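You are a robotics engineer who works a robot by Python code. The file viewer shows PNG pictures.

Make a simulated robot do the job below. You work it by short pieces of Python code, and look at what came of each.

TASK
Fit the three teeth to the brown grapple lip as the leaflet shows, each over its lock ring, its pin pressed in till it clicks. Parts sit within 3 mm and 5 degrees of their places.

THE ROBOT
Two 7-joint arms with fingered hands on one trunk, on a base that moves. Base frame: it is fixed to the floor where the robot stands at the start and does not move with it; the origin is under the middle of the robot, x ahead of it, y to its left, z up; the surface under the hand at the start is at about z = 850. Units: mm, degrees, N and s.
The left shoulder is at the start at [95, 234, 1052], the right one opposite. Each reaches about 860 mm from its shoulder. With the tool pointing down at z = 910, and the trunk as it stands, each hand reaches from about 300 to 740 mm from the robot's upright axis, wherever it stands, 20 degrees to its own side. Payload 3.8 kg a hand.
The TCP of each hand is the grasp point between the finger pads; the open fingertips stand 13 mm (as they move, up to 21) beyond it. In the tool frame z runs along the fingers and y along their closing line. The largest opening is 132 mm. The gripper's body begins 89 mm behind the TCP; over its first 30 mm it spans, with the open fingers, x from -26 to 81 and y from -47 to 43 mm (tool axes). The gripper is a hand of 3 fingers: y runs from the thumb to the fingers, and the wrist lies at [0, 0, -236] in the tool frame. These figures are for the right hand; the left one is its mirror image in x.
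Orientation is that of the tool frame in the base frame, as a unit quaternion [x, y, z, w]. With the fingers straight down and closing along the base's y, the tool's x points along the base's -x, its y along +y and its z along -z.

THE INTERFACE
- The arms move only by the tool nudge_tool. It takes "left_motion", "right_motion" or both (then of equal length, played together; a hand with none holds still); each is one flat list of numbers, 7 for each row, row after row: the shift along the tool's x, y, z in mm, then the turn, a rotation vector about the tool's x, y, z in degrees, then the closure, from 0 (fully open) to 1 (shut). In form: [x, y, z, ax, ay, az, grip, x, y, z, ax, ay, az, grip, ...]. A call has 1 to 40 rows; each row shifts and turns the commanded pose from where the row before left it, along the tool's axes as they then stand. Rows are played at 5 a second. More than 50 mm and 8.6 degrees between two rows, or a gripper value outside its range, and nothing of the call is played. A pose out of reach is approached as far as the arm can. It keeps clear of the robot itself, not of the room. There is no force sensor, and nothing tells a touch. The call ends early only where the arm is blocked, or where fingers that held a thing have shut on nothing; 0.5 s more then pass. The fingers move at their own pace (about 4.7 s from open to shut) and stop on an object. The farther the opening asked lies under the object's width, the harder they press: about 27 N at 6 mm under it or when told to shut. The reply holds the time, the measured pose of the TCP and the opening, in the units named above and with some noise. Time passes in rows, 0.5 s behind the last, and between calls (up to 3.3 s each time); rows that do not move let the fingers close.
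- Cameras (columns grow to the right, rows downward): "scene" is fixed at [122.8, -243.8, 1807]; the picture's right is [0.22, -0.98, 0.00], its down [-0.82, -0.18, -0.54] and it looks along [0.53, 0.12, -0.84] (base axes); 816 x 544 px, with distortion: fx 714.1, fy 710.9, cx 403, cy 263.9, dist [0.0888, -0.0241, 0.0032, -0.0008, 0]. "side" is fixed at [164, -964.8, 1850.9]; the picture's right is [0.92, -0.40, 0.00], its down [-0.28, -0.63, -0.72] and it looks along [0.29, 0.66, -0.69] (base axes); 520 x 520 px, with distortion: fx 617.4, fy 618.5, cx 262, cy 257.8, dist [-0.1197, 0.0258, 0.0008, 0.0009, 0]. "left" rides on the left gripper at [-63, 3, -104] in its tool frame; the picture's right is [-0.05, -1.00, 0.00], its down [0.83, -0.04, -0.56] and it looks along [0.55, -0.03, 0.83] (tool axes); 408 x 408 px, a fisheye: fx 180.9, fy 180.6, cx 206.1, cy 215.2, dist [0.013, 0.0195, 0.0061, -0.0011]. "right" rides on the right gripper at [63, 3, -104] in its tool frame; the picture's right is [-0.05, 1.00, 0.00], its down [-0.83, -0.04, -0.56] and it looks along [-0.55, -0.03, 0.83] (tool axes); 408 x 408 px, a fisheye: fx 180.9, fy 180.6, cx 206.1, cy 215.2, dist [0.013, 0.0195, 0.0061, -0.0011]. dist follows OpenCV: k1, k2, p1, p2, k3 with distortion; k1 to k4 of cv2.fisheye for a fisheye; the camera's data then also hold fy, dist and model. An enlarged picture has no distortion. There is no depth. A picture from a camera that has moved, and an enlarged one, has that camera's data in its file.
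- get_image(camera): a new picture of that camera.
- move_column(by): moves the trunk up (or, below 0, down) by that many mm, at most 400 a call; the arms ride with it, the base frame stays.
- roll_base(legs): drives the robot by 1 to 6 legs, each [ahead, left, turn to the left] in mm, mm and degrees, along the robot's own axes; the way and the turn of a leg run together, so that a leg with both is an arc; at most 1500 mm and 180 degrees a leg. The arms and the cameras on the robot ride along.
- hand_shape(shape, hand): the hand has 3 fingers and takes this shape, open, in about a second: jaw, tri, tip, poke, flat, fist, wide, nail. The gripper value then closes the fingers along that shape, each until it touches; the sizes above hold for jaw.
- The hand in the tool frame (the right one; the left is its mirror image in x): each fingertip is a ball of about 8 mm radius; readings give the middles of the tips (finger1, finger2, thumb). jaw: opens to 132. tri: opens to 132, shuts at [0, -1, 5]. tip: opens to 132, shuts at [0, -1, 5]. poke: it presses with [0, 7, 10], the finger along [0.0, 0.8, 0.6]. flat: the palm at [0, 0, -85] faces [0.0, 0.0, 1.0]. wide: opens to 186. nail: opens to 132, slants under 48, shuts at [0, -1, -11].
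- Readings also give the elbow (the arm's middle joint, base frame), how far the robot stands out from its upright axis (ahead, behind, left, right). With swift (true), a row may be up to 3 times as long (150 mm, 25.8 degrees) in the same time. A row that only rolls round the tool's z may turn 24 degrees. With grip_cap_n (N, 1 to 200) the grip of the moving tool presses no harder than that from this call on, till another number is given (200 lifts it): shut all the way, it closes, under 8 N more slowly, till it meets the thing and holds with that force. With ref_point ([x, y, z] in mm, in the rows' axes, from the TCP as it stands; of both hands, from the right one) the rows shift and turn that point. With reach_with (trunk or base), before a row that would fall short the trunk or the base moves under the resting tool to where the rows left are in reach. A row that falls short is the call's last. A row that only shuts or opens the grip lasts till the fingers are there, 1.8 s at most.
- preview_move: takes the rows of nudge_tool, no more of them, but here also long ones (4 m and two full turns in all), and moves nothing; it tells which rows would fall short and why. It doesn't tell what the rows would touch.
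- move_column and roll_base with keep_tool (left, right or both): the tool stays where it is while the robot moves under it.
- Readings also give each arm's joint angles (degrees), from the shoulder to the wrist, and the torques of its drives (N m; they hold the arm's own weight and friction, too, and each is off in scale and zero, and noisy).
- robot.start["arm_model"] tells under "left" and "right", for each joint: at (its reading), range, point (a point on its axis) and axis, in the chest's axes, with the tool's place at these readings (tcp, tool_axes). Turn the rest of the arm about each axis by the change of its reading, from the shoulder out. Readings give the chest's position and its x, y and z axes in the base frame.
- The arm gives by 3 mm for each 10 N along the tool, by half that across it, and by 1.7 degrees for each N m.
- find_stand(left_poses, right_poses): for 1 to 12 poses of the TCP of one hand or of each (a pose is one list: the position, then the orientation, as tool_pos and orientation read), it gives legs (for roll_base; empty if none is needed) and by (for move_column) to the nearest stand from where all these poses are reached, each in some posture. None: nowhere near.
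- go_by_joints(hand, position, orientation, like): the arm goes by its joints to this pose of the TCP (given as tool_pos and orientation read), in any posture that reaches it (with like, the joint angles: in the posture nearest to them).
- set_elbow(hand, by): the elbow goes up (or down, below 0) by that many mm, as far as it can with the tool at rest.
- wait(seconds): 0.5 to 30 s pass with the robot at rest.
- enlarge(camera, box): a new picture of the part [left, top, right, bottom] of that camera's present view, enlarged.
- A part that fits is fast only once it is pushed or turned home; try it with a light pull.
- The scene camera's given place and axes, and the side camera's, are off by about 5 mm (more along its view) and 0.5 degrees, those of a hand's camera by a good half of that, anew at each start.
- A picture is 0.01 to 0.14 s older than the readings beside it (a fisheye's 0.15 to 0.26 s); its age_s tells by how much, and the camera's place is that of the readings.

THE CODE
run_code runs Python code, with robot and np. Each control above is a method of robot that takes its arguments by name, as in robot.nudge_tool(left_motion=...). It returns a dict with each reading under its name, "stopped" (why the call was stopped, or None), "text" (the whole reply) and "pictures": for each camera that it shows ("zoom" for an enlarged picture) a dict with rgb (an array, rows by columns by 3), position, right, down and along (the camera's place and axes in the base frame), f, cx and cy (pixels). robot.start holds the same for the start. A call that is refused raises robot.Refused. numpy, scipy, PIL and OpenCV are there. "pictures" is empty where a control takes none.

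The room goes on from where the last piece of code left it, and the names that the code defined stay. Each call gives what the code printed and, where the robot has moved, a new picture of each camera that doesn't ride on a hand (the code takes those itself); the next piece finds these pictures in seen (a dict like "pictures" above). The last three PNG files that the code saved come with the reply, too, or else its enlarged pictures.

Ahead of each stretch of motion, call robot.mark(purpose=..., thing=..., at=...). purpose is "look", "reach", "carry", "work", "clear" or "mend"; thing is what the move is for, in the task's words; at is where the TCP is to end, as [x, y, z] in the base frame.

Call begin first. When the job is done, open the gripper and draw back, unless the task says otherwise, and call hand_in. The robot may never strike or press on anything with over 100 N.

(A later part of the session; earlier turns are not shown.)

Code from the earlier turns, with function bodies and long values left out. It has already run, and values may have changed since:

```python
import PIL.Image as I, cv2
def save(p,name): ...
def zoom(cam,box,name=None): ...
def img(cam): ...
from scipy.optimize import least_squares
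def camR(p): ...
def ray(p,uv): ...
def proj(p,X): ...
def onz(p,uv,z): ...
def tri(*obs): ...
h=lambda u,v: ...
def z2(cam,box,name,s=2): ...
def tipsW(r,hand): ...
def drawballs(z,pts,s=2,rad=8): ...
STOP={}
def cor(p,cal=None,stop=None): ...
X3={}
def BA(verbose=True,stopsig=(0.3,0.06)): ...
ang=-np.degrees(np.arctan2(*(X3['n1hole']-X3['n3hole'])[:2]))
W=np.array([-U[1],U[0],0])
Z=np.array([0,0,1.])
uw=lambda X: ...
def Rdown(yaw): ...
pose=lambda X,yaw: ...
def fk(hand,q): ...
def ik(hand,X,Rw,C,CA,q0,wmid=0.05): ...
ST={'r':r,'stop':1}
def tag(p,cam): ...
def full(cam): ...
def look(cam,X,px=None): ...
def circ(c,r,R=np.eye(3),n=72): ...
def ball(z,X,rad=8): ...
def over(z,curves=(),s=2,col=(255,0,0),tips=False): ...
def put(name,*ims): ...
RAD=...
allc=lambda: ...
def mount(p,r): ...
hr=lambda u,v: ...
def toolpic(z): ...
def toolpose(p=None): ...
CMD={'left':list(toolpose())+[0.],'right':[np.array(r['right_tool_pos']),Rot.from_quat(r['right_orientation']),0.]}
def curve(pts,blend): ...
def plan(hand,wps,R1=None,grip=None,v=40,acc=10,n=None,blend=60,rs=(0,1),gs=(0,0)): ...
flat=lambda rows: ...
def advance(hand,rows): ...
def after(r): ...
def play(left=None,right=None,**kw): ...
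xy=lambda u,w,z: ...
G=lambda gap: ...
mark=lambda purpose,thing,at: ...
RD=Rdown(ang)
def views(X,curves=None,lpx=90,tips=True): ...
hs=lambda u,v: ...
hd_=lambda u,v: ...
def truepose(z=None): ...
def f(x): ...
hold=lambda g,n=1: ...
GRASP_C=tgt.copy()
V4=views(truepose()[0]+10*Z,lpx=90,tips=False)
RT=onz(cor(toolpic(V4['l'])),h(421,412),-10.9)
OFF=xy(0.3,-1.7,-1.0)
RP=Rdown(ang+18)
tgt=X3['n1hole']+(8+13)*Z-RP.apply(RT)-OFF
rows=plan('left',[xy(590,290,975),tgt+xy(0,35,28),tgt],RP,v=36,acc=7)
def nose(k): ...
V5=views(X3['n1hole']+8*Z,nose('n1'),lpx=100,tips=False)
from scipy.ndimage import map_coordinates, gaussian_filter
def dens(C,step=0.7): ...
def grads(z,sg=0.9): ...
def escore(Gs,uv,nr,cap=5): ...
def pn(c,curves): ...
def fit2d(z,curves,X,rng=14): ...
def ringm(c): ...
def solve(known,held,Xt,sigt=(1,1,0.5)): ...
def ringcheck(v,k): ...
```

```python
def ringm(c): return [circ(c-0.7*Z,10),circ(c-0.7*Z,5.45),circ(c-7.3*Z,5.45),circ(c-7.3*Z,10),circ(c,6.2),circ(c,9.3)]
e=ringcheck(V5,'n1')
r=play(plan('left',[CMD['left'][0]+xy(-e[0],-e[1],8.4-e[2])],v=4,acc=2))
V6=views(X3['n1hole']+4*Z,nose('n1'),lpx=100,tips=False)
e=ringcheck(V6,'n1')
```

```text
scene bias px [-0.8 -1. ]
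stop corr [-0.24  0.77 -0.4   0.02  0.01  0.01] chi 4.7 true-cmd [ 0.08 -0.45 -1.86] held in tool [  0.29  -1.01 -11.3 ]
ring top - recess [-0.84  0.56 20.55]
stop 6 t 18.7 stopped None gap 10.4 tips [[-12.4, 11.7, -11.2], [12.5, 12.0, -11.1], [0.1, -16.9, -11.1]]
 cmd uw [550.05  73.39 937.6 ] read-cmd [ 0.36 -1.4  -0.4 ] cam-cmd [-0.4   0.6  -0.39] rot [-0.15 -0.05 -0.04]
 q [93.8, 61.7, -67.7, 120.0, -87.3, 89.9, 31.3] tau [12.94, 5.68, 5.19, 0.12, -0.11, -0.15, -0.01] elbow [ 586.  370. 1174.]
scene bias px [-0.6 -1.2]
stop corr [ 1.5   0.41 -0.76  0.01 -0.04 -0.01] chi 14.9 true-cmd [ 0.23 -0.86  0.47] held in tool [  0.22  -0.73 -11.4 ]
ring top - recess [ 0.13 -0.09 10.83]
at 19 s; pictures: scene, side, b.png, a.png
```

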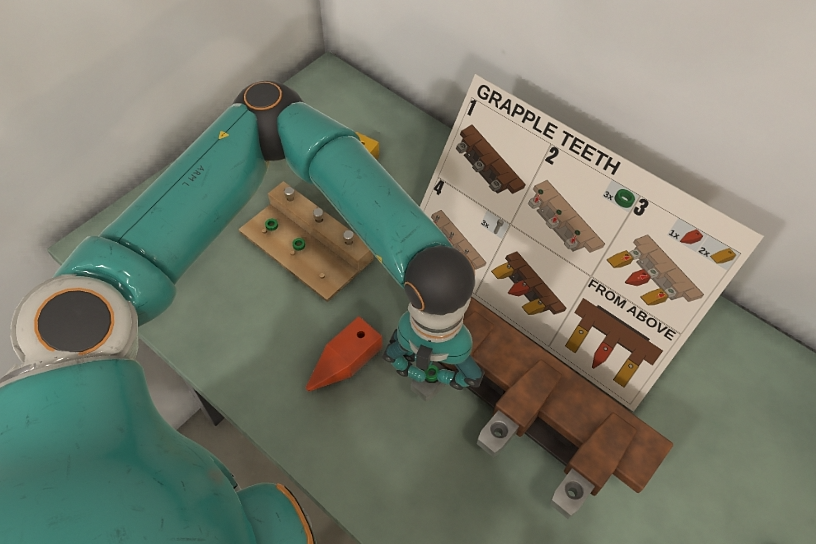

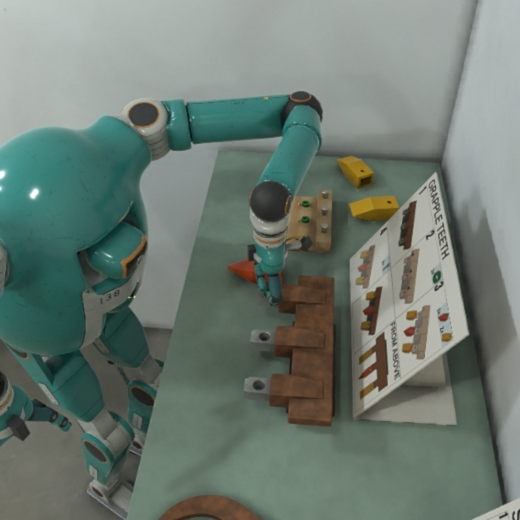

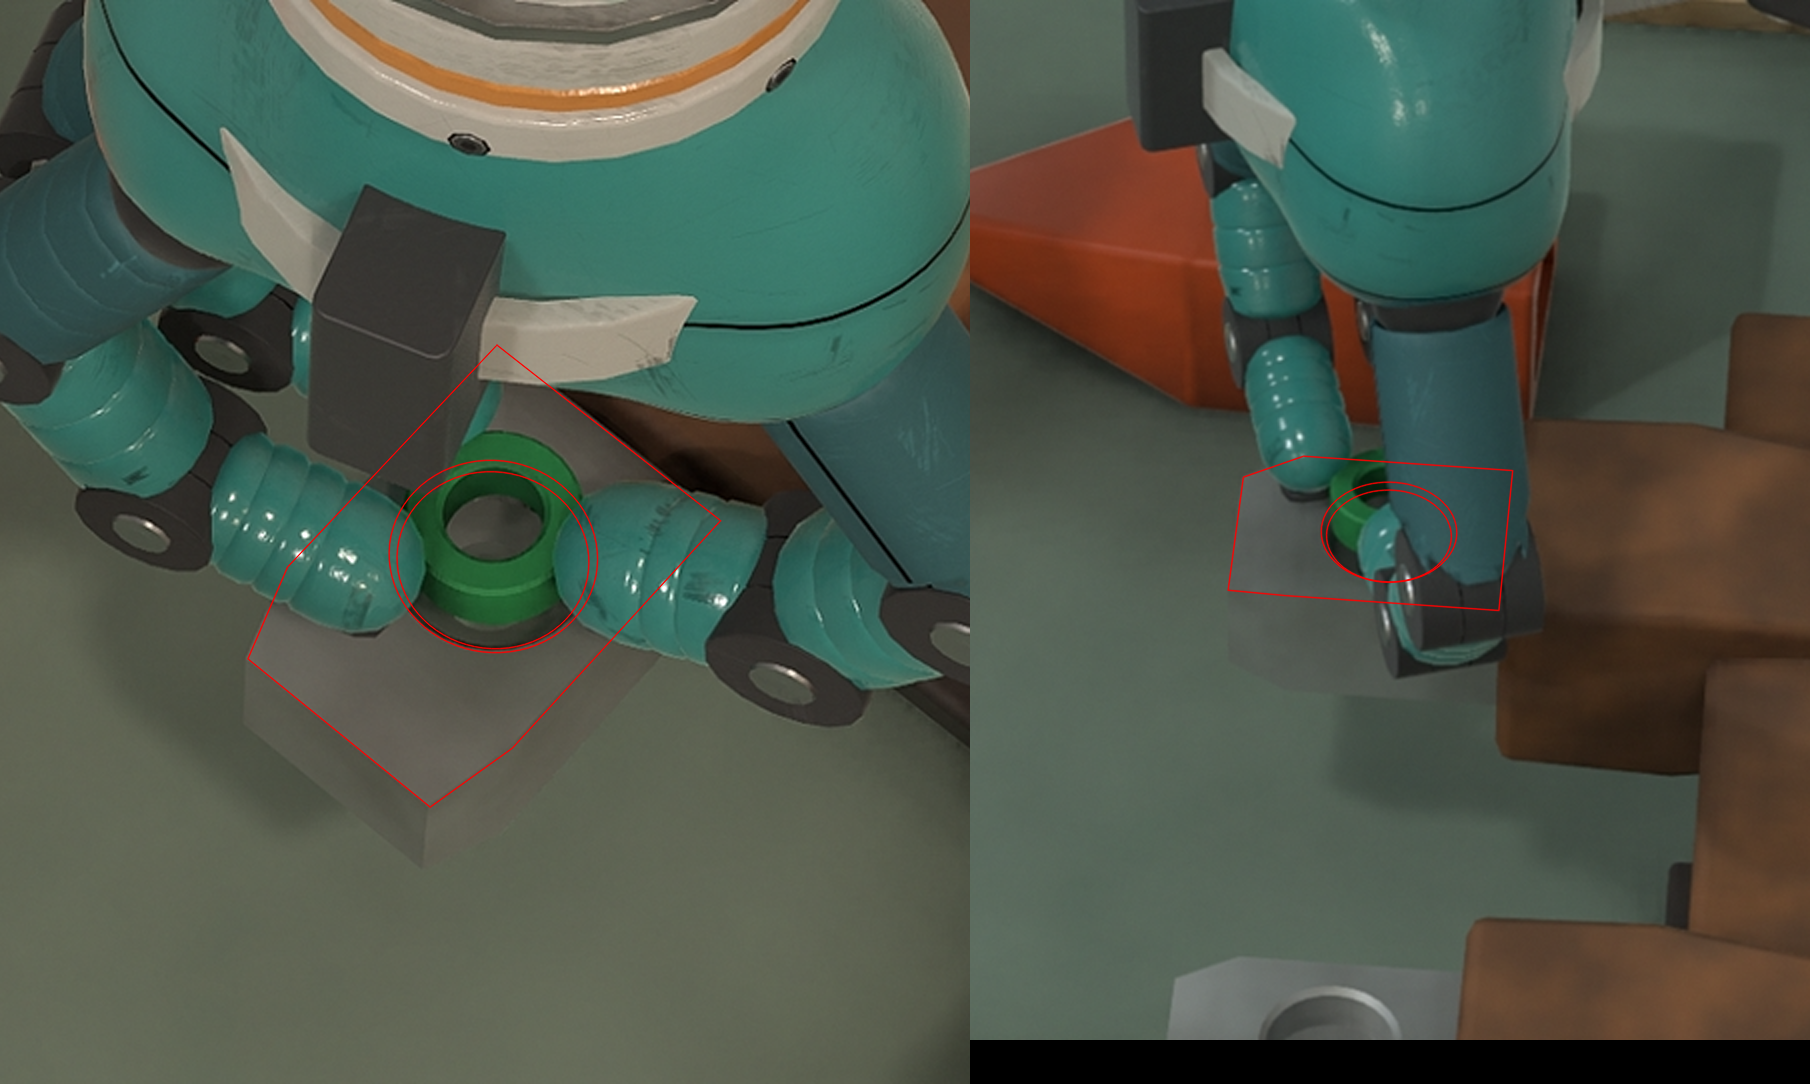

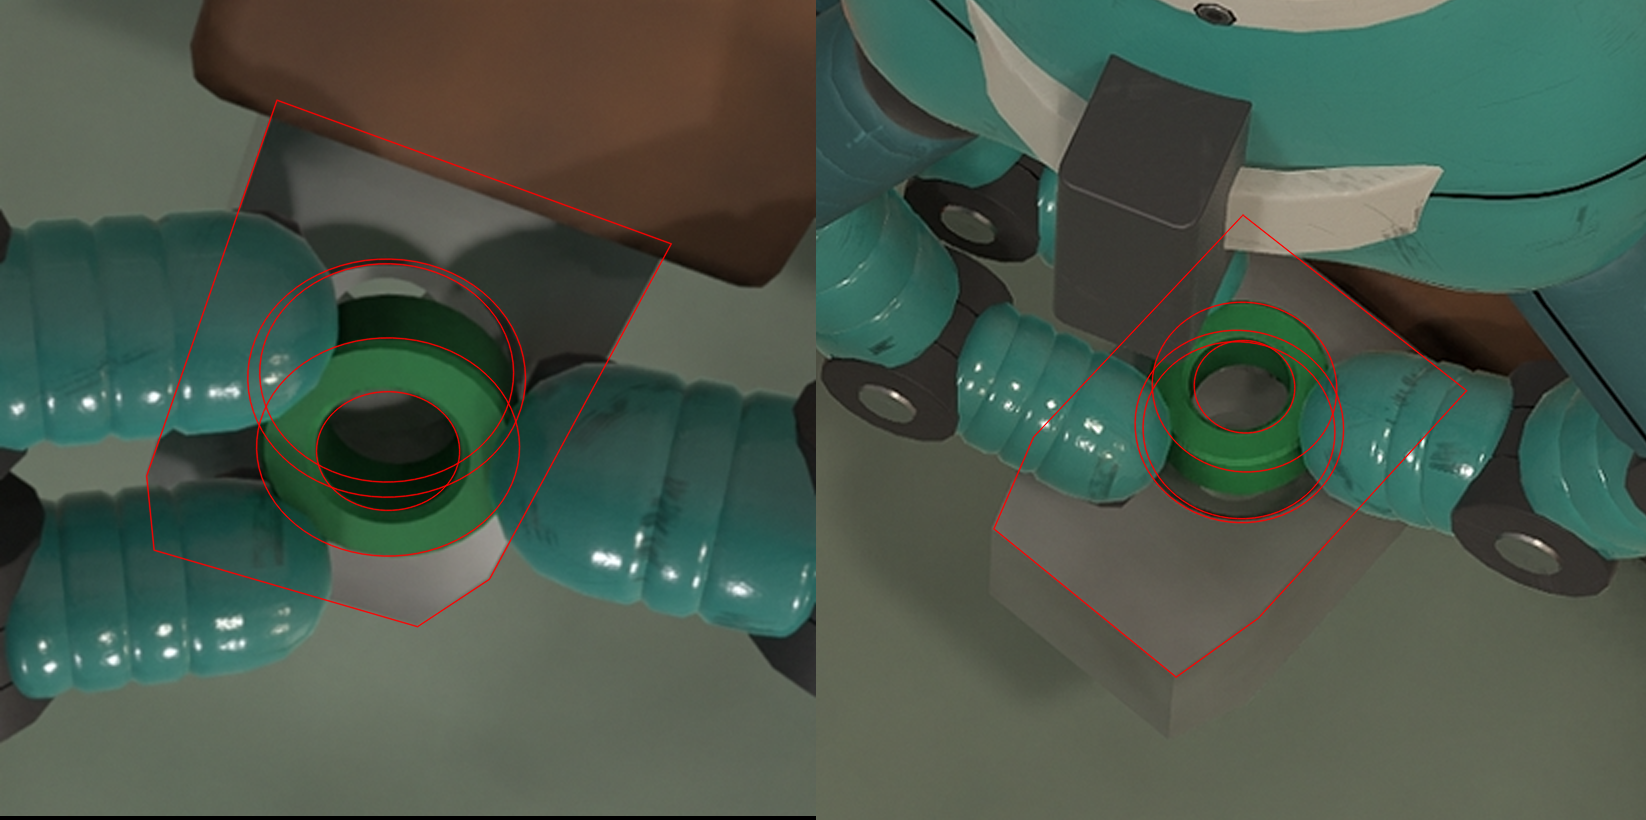

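```python
r=play(np.vstack([plan('left',[CMD['left'][0]+xy(-0.1,0.1,-2.7)],v=2,acc=2),hold(1),hold(G(19))]))
V7=views(X3['n1hole'],nose('n1'),lpx=100,tips=False)
```

```text
stop 7 t 20.5 stopped None gap 17.9 tips [[-12.3, 16.0, -10.6], [12.2, 16.6, -11.1], [0.3, -21.4, -11.5]]
 cmd uw [549.95  73.49 934.9 ] read-cmd [-0.29 -1.8  -0.3 ] cam-cmd [ 0.28 -0.35  0.24] rot [-0.12 -0.1   0.06]
 q [93.5, 61.6, -67.9, 120.1, -87.8, 89.6, 31.3] tau [13.19, 4.74, 5.21, -0.26, -0.07, -0.08, -0.03] elbow [ 590.  371. 1170.]
at 21 s; pictures: scene, side, a.png, b.png
```

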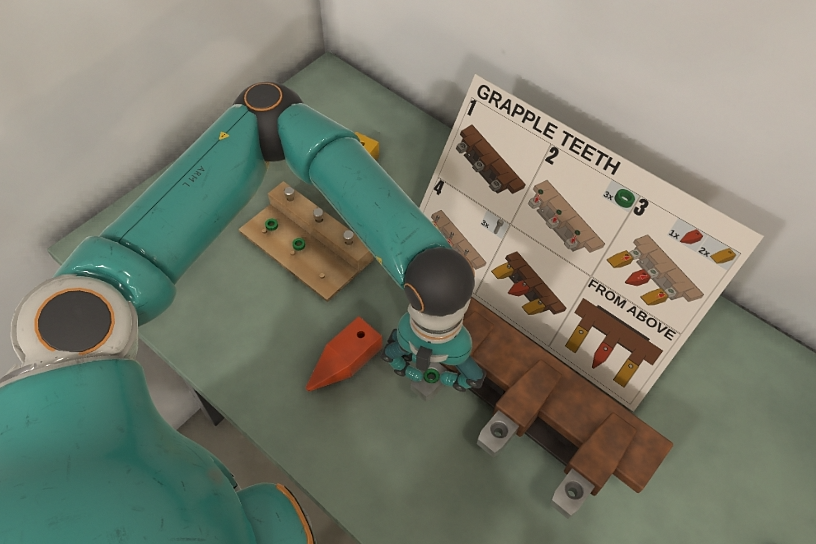

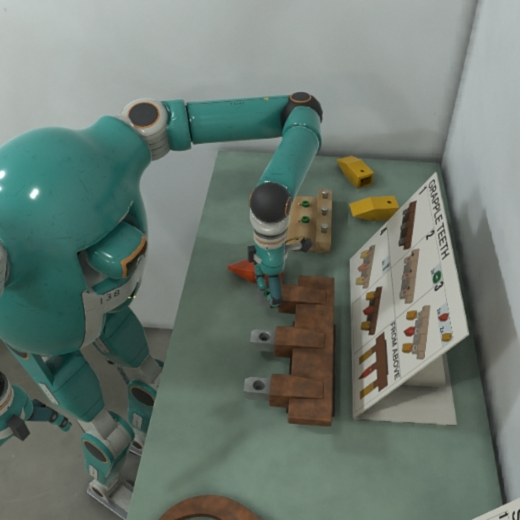

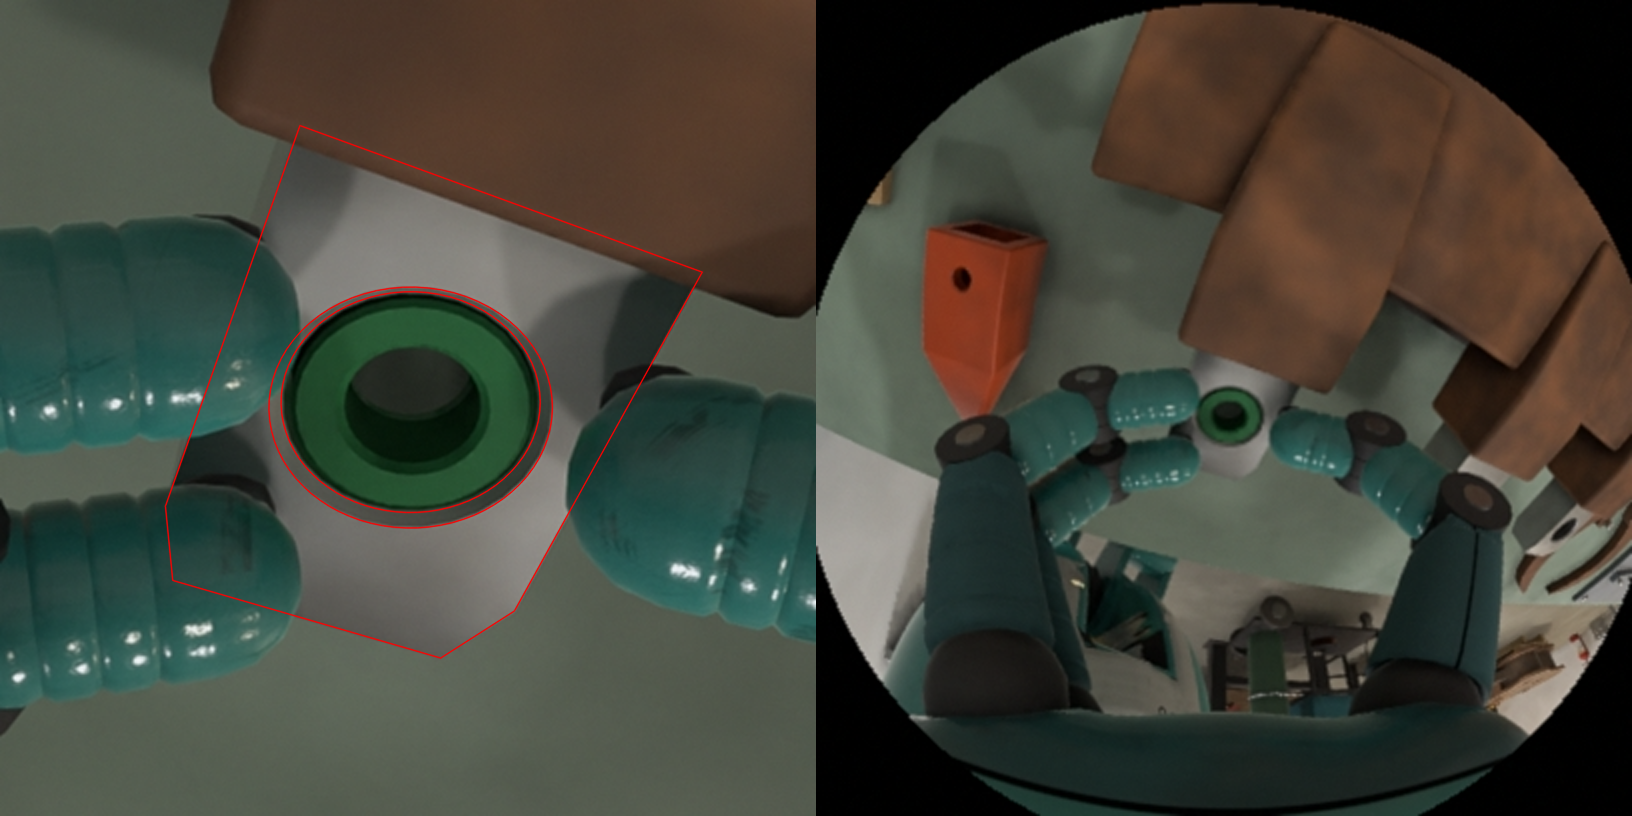

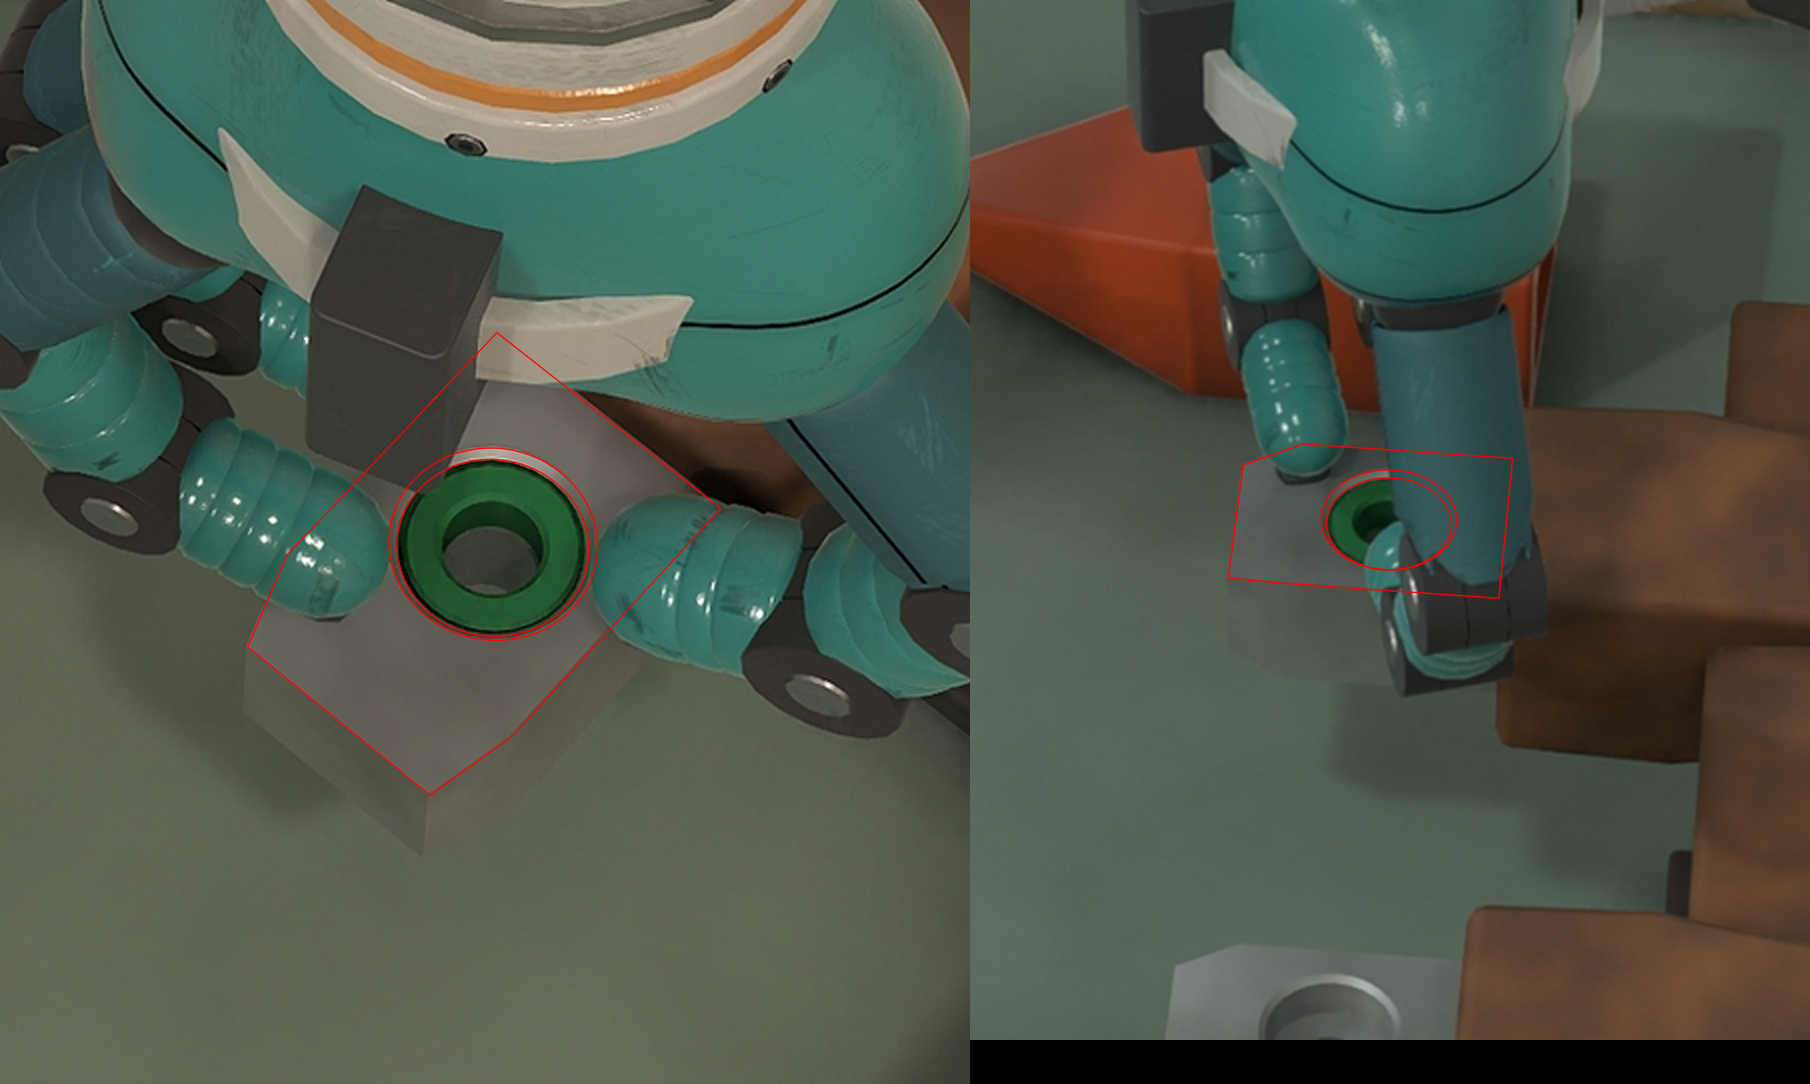

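```python
GO=GRASP_C-X3['ringC']+0.5*W;print(uw(GO))
def to_ring(k,name):
    mark("reach",name,X3[k]+GO);p0=CMD['left'][0];tgt=X3[k]+GO+18*Z
    rows=plan('left',[p0+42*Z,tgt+xy(-5,-25,85),tgt],RD,G(27),v=42,acc=9,gs=(0.25,0.25))
    print(len(rows),robot.preview_move(left_motion=flat(rows))['text'][:60]);play(rows)
    v=views(X3[k]+8*Z,lpx=110,tips=False);c=X3[k]
    solve([(v['l'],fit2d(v['l'],ringm(c),c),c)],[],None)
    p,R=truepose();print('ring in tool',R.inv().apply(c-p))
    put('a.png',over(v['l'],ringm(c)[:2]),over(v['s'],ringm(c)[:2])[130:950,400:1230]);os.remove('b.png');return v
import os
V8=to_ring('ringB','second lock ring')
```

```text
[-0.76  0.76 -9.5 ]
14 every row is in reach
left fingertips at the last pose, as n
stop 8 t 23.7 stopped None gap 24.3 tips [[-12.4, 22.0, -10.1], [11.7, 21.2, -10.9], [0.9, -22.2, -12.0]]
 cmd uw [611.71 395.98 875.43] read-cmd [ 1.22 -2.79 -3.13] cam-cmd [-0.46 -2.48 -3.2 ] rot [-0.04  0.3   0.19]
 q [64.6, 112.7, -71.6, 121.3, -82.6, 61.1, -39.7] tau [5.15, 9.8, 4.47, -0.68, -0.15, -0.1, 0.03] elbow [ 422.  575. 1249.]
stop corr [-0.29 -1.6  -0.12 -0.03  0.01 -0.  ] chi 4.4 true-cmd [ 0.97 -2.1  -4.03] held in tool 
ring in tool [0.18 1.34 4.47]
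at 24 s; pictures: scene, side, a.png
```

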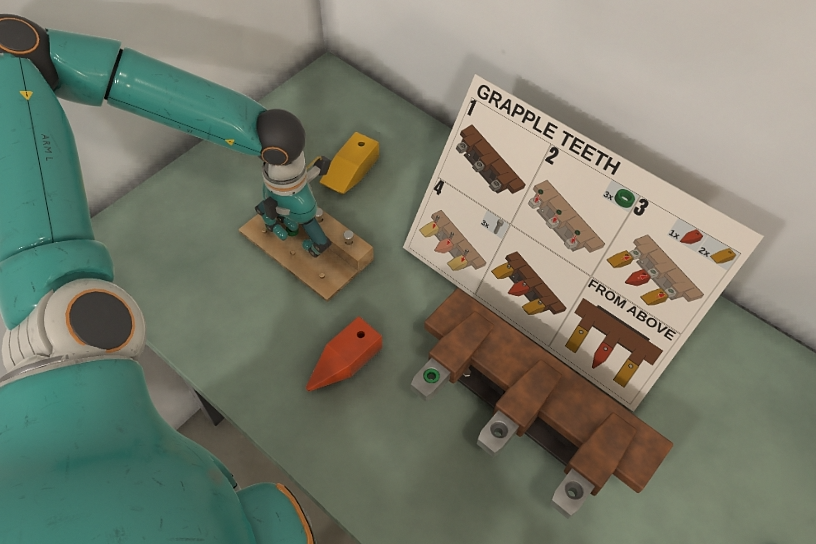

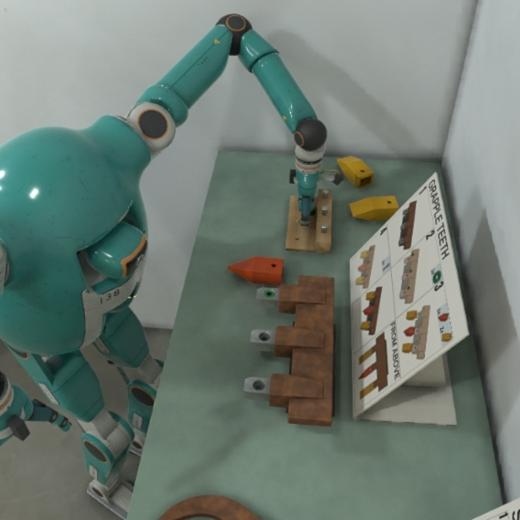

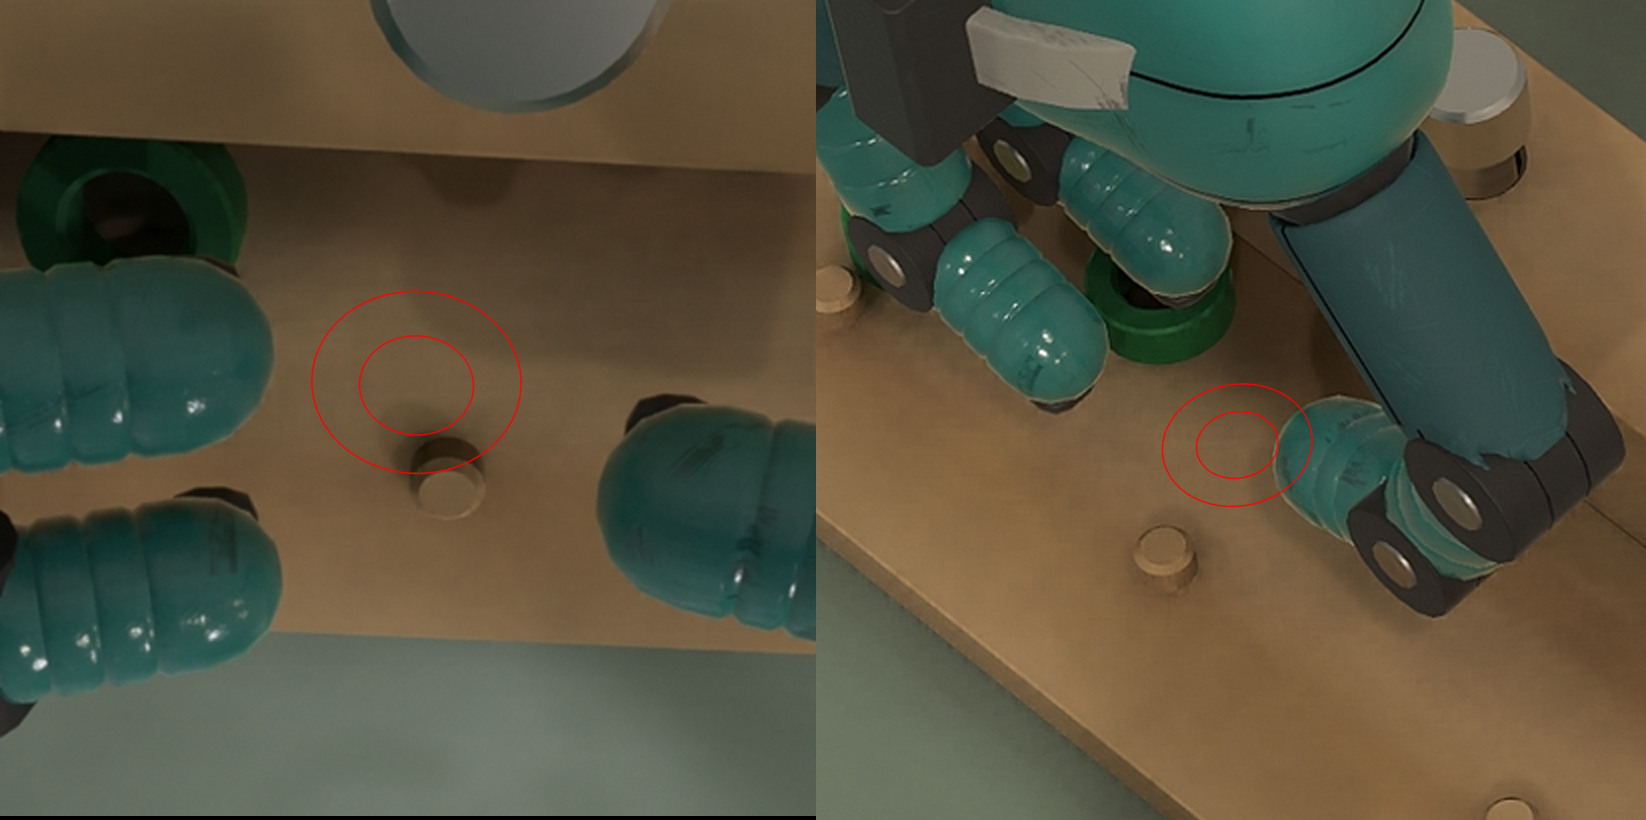

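```python
print(ST['r']['text'])
z1=look('left',X3['ringB']+40*W,120);z2_=look('scene',X3['ringB']+20*W,110);z3=look('side',X3['ringB']+20*W)
put('a.png',over(z1,allc()),over(full('left')));put('b.png',over(z2_,allc()));put('c.png',over(z3,allc()))
```

```text
t: 23.7
left_tool_pos: [726.8, 45.3, 872.3]
left_orientation: [0.249, 0.968, 0.001, -0.003]
left_finger_gap: 24.3
left_shape: nail
left_fingertips: [[-12.4, 22.0, -10.1], [11.7, 21.2, -10.9], [0.9, -22.2, -12.0]]
left_joint angles: [64.6, 112.7, -71.6, 121.3, -82.6, 61.1, -39.7]
left_joint torques: [5.15, 9.8, 4.47, -0.68, -0.15, -0.1, 0.03]
left_elbow: [648.4, 297.2, 1249.2]
right_tool_pos: [20.0, -458.5, 1060.9]
right_orientation: [0.45, 0.893, -0.001, -0.001]
right_finger_gap: 131.8
right_shape: jaw
right_fingertips: [[11.5, 73.9, 5.1], [-12.1, 74.2, 4.9], [0.1, -75.3, 3.4]]
right_joint angles: [94.7, 119.1, -64.4, 124.7, 114.9, -92.8, -59.1]
right_joint torques: [3.97, 3.83, 4.67, -0.88, 0.05, 0.09, 0.01]
right_elbow: [-245.1, -319.3, 1269.5]
left joints allow a turn about the tool's z of: [130.0, -210.0]
trunk travel left (down, up): [-444.0, 37.0]
robot x, y, heading: [163.9, 41.4, -53.2]
stands out: [412.0, 280.0, 619.0, 617.0]
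chest position: [170.4, 29.7, 1150.2]
chest axes: [[0.5731, -0.7708, -0.2784], [0.8025, 0.5967, 0.0], [0.1661, -0.2234, 0.9605]]
at 24 s; pictures: a.png, b.png, c.png
```

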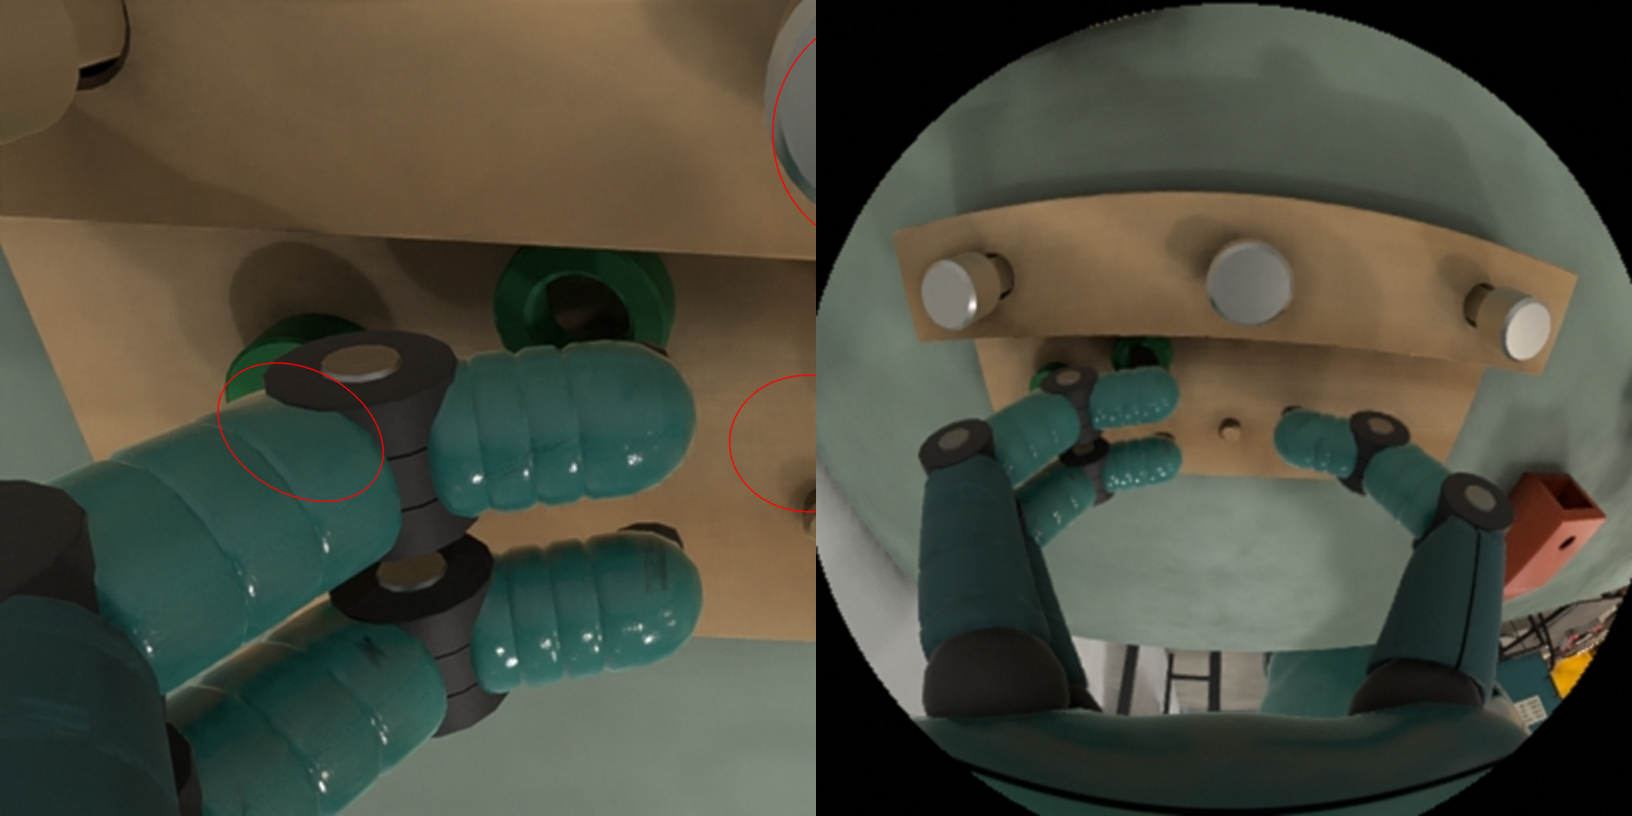

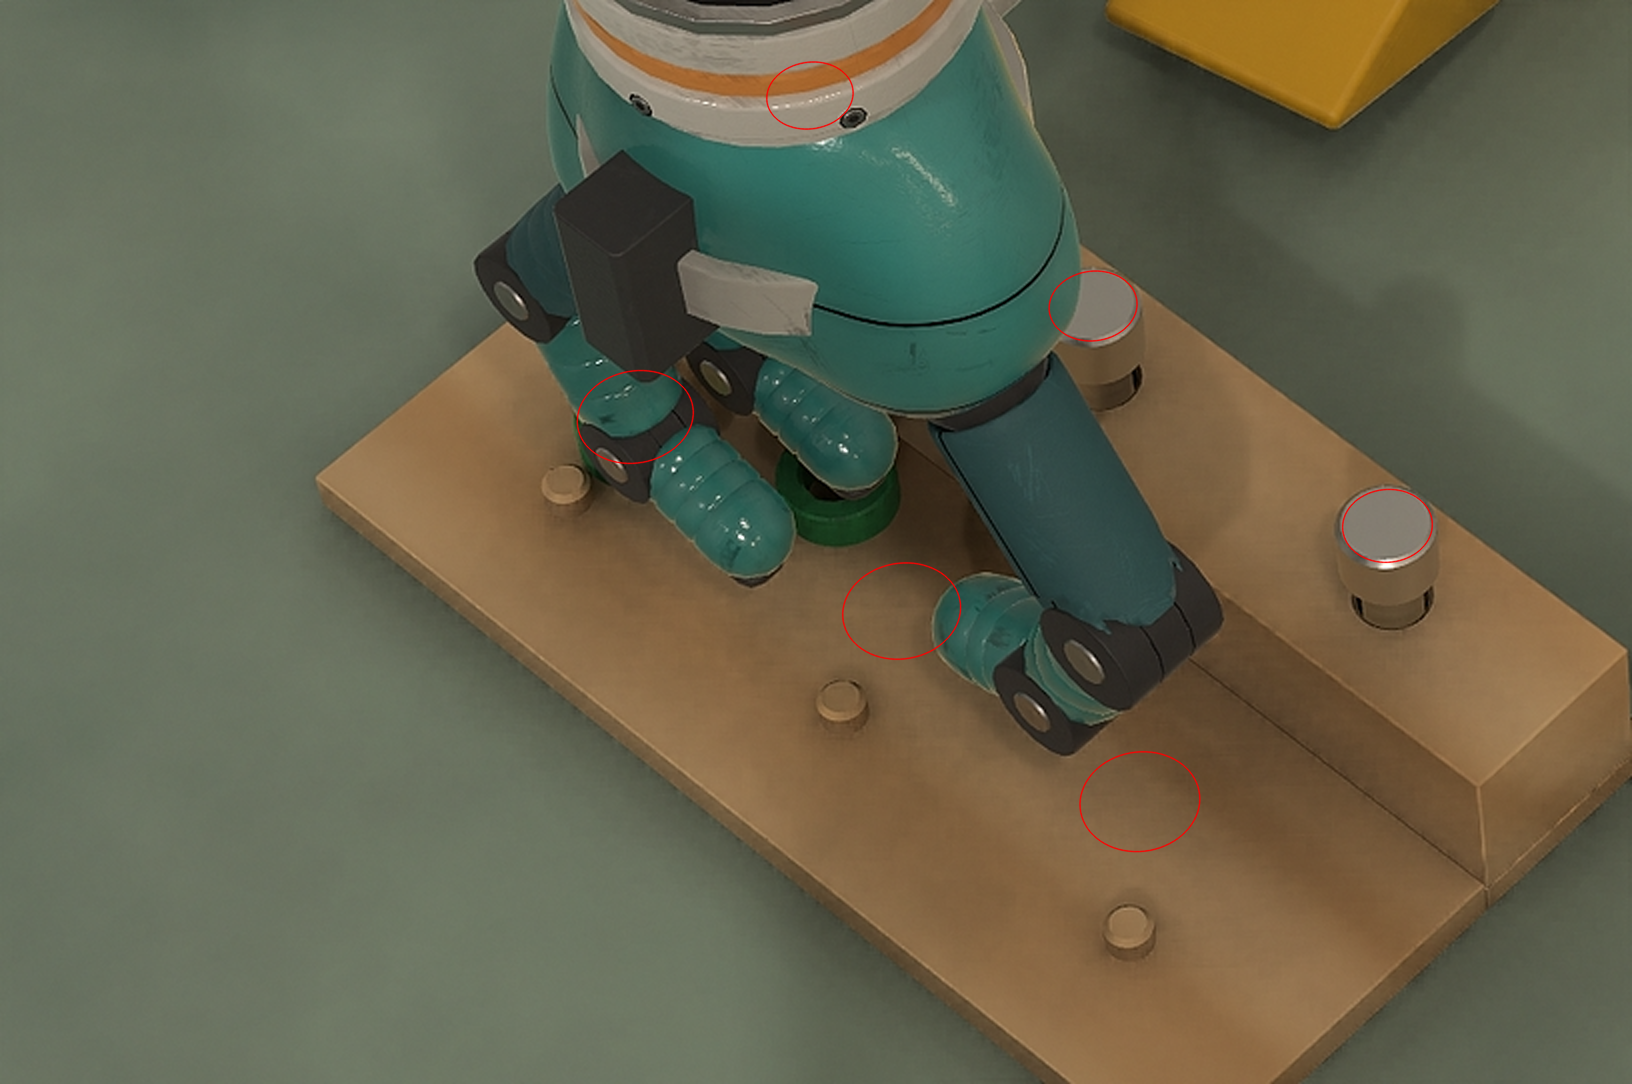

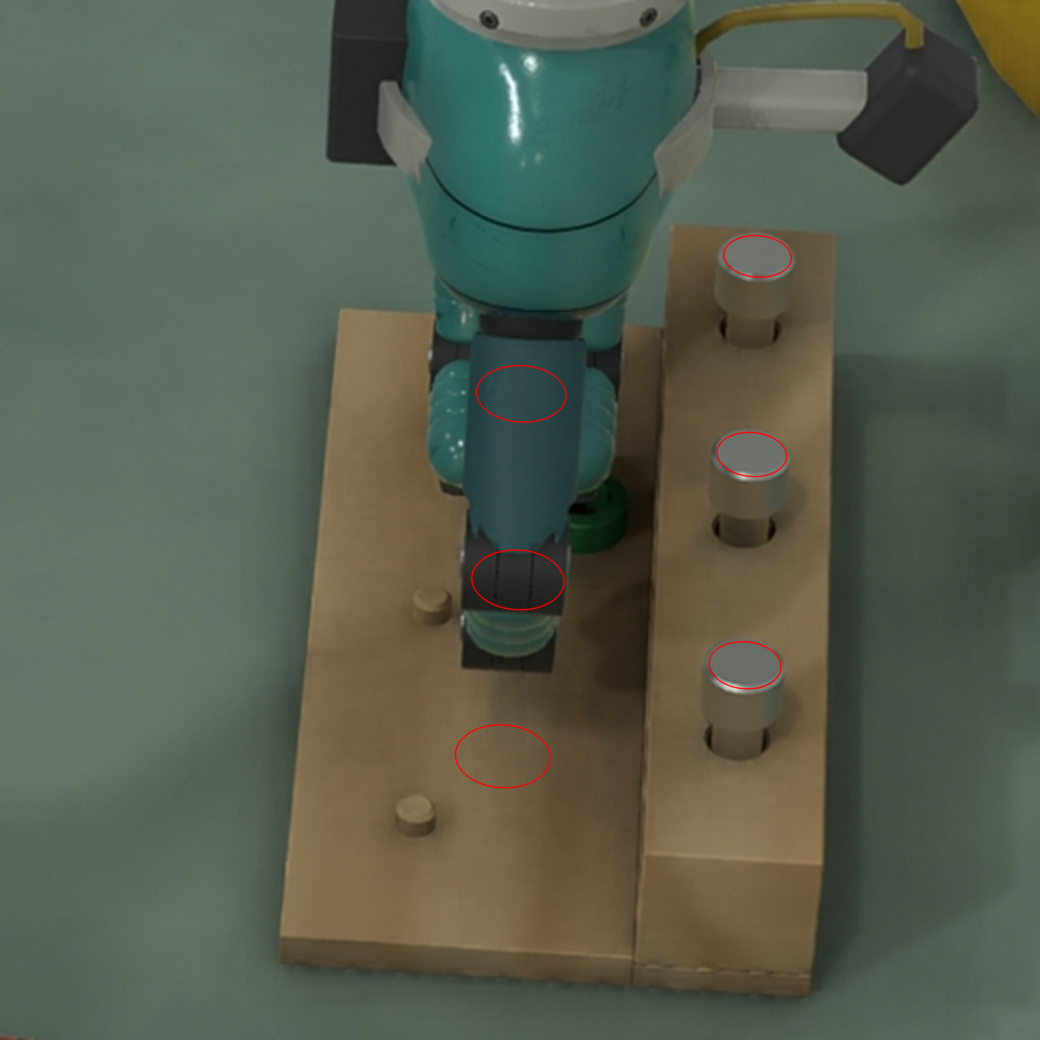

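```python
X0=xy(625,422,866.93)
uvs=fit2d(V8['s'],ringm(X0),X0,16);XB=onz(cor(V8['s']),uvs,866.93);print('B scene',uw(XB))
uvd=fit2d(z3,ringm(XB),XB,5);print('B side',uw(onz(cor(z3),uvd,866.93)))
X3['ringB2']=XB;RAD['ringB2']=9.5
for k in('ringA','pegA','pegB','c2','c4','pinA','pinB'):print(k,uw(X3[k]))
put('a.png',over(V8['s'],ringm(XB)[:2]+ringm(X3['ringA'])[:1])[130:950,300:1230],over(z3,ringm(XB)[:2])[100:920,200:900])
ZB=858.95
def sd_cyl(p,c,r,zt): 
    a=np.hypot(p[...,0]-c[0],p[...,1]-c[1])-r;b=p[...,2]-zt;return np.hypot(np.maximum(a,0),np.maximum(b,0))+np.minimum(np.maximum(a,b),0)
def clear_nail(c,dyaw,half,obst):
    a=np.radians(dyaw);ex=np.array([np.cos(a),np.sin(a),0]);ey=np.array([-np.sin(a),np.cos(a),0]);out={}
    for nm,x,sg,rad in(('f1',12.4,1,8),('f2',-12.4,1,8),('th',0,-1,9)):
        t=np.linspace(0,24,13);pts=np.array([c[0],c[1],ZB+rad+2])+ex*x+ey*sg*half+np.outer(t*.91,ey*sg)+np.outer(t*.42,Z);rr=rad+np.where(t>22,2.5,0)
        for k,fn in obst.items(): out[nm+'-'+k]=round(float((fn(pts)-rr).min()),1)
    return {k:v for k,v in out.items() if v<5}
obst={'block':lambda p:640.6-p[:,0],'pegA':lambda p:sd_cyl(p,uw(X3['pegA']),4,863),'pegB':lambda p:sd_cyl(p,uw(X3['pegB']),4,863),'B':lambda p:sd_cyl(p,uw(XB),10,867),'A':lambda p:sd_cyl(p,uw(X3['ringA']),10,867)}
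for dy in(0,-5,-10,-15,-20):
    print(dy,[clear_nail(uw(X3['ringA'])-[0,1.5,0],dy,hf,obst) for hf in(22,14.5)])
```

```text
B scene [624.72 423.43 866.93]
B side [624.8  423.43 866.93]
ringA [610.64 456.04 866.94]
pegA [595.19 457.19 862.96]
pegB [595.17 391.75 863.36]
c2 [640.17 490.85 887.1 ]
c4 [640.41 292.01 887.05]
pinA [657.73 456.58 906.7 ]
pinB [657.8  391.67 906.7 ]
0 [{'th-B': -2.1, 'th-A': 4.8}, {'f1-A': 0.2, 'f2-pegA': 2.2, 'f2-A': 0.2, 'th-B': 0.3, 'th-A': -2.3}]
-5 [{'f1-block': 3.3, 'th-B': -0.4, 'th-A': 4.8}, {'f1-block': 3.9, 'f1-A': 0.3, 'f2-pegA': 3.3, 'f2-A': 0.1, 'th-B': 1.6, 'th-A': -2.3}]
-10 [{'f1-block': -0.4, 'th-B': 1.5, 'th-A': 4.8}, {'f1-block': 0.9, 'f1-A': 0.4, 'f2-pegA': 4.5, 'f2-A': 0.0, 'th-B': 3.1, 'th-A': -2.3}]
-15 [{'f1-block': -3.9, 'th-B': 3.4, 'th-A': 4.8}, {'f1-block': -1.9, 'f1-A': 0.5, 'f2-A': -0.0, 'th-B': 4.7, 'th-A': -2.4}]
-20 [{'f1-block': -7.2, 'th-A': 4.7}, {'f1-block': -4.6, 'f1-A': 0.6, 'f2-A': -0.1, 'th-A': -2.4}]
at 24 s; pictures: a.png
```

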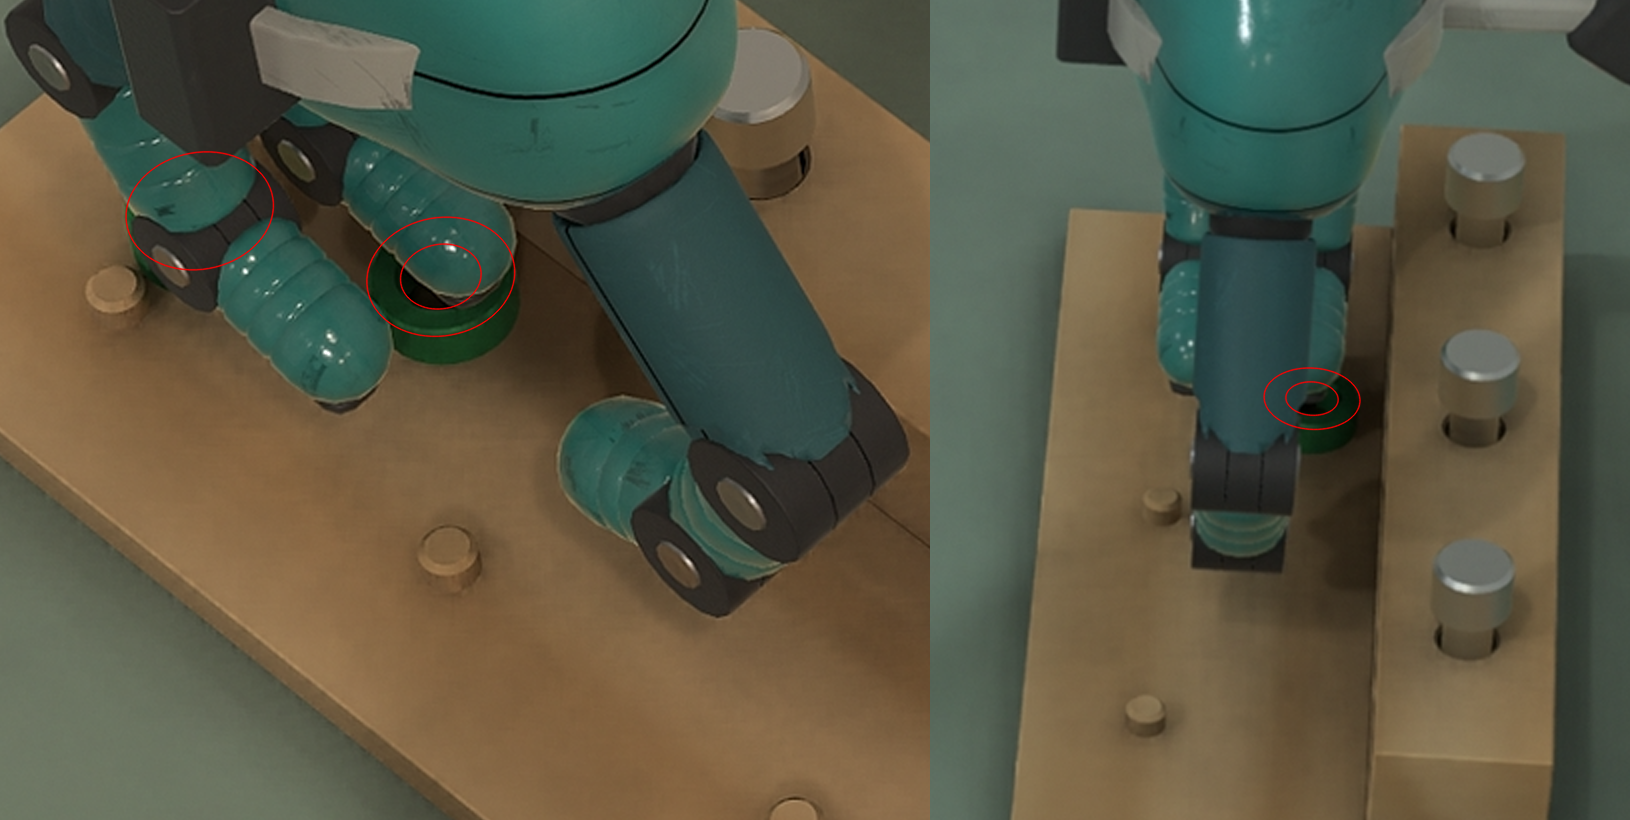

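```python
STOP[('left',ST['stop'])]=np.zeros(6)
zp=look('left',X3['pinB'],80);pm=lambda c:[circ(c,7),circ(c-Z,8)]
kn=[(V8['l'],h(449,494),X3['pegB']),(zp,fit2d(zp,pm(X3['pinB']),X3['pinB'],25),X3['pinB']),(V8['l'],fit2d(V8['l'],ringm(XB),XB),XB)]
hs2=lambda u,v:h(u-816+400,v+130)
F2=solve(kn,[(V8['l'],h(192,587)),(V8['s'],hs2(1047,341))],np.array([11.7,21.2,-12]),(1,1,1))
p,R=truepose();print(uw(F2))
F1=tri((cor(V8['l']),h(171,356)),(cor(V8['s']),hs2(1172,235)));print('f1',uw(F1[0]),F1[1],R.inv().apply(F1[0]-p))
put('a.png',over(V8['l'],allc()+[ball(V8['l'],F2),ball(V8['l'],F1[0])]),over(zp,pm(X3['pinB'])))
```

```text
stop corr [-0.88  0.8  -1.89 -0.07  0.11  0.01] chi 44.8 true-cmd [-0.01 -1.35 -1.25] held in tool [ 12.26  20.47 -11.51]
[599.45 415.07 885.76]
f1 [622.69 415.35 885.24] [0.3, 0.3] [-10.99  20.7  -11.09]
at 24 s; pictures: a.png
```

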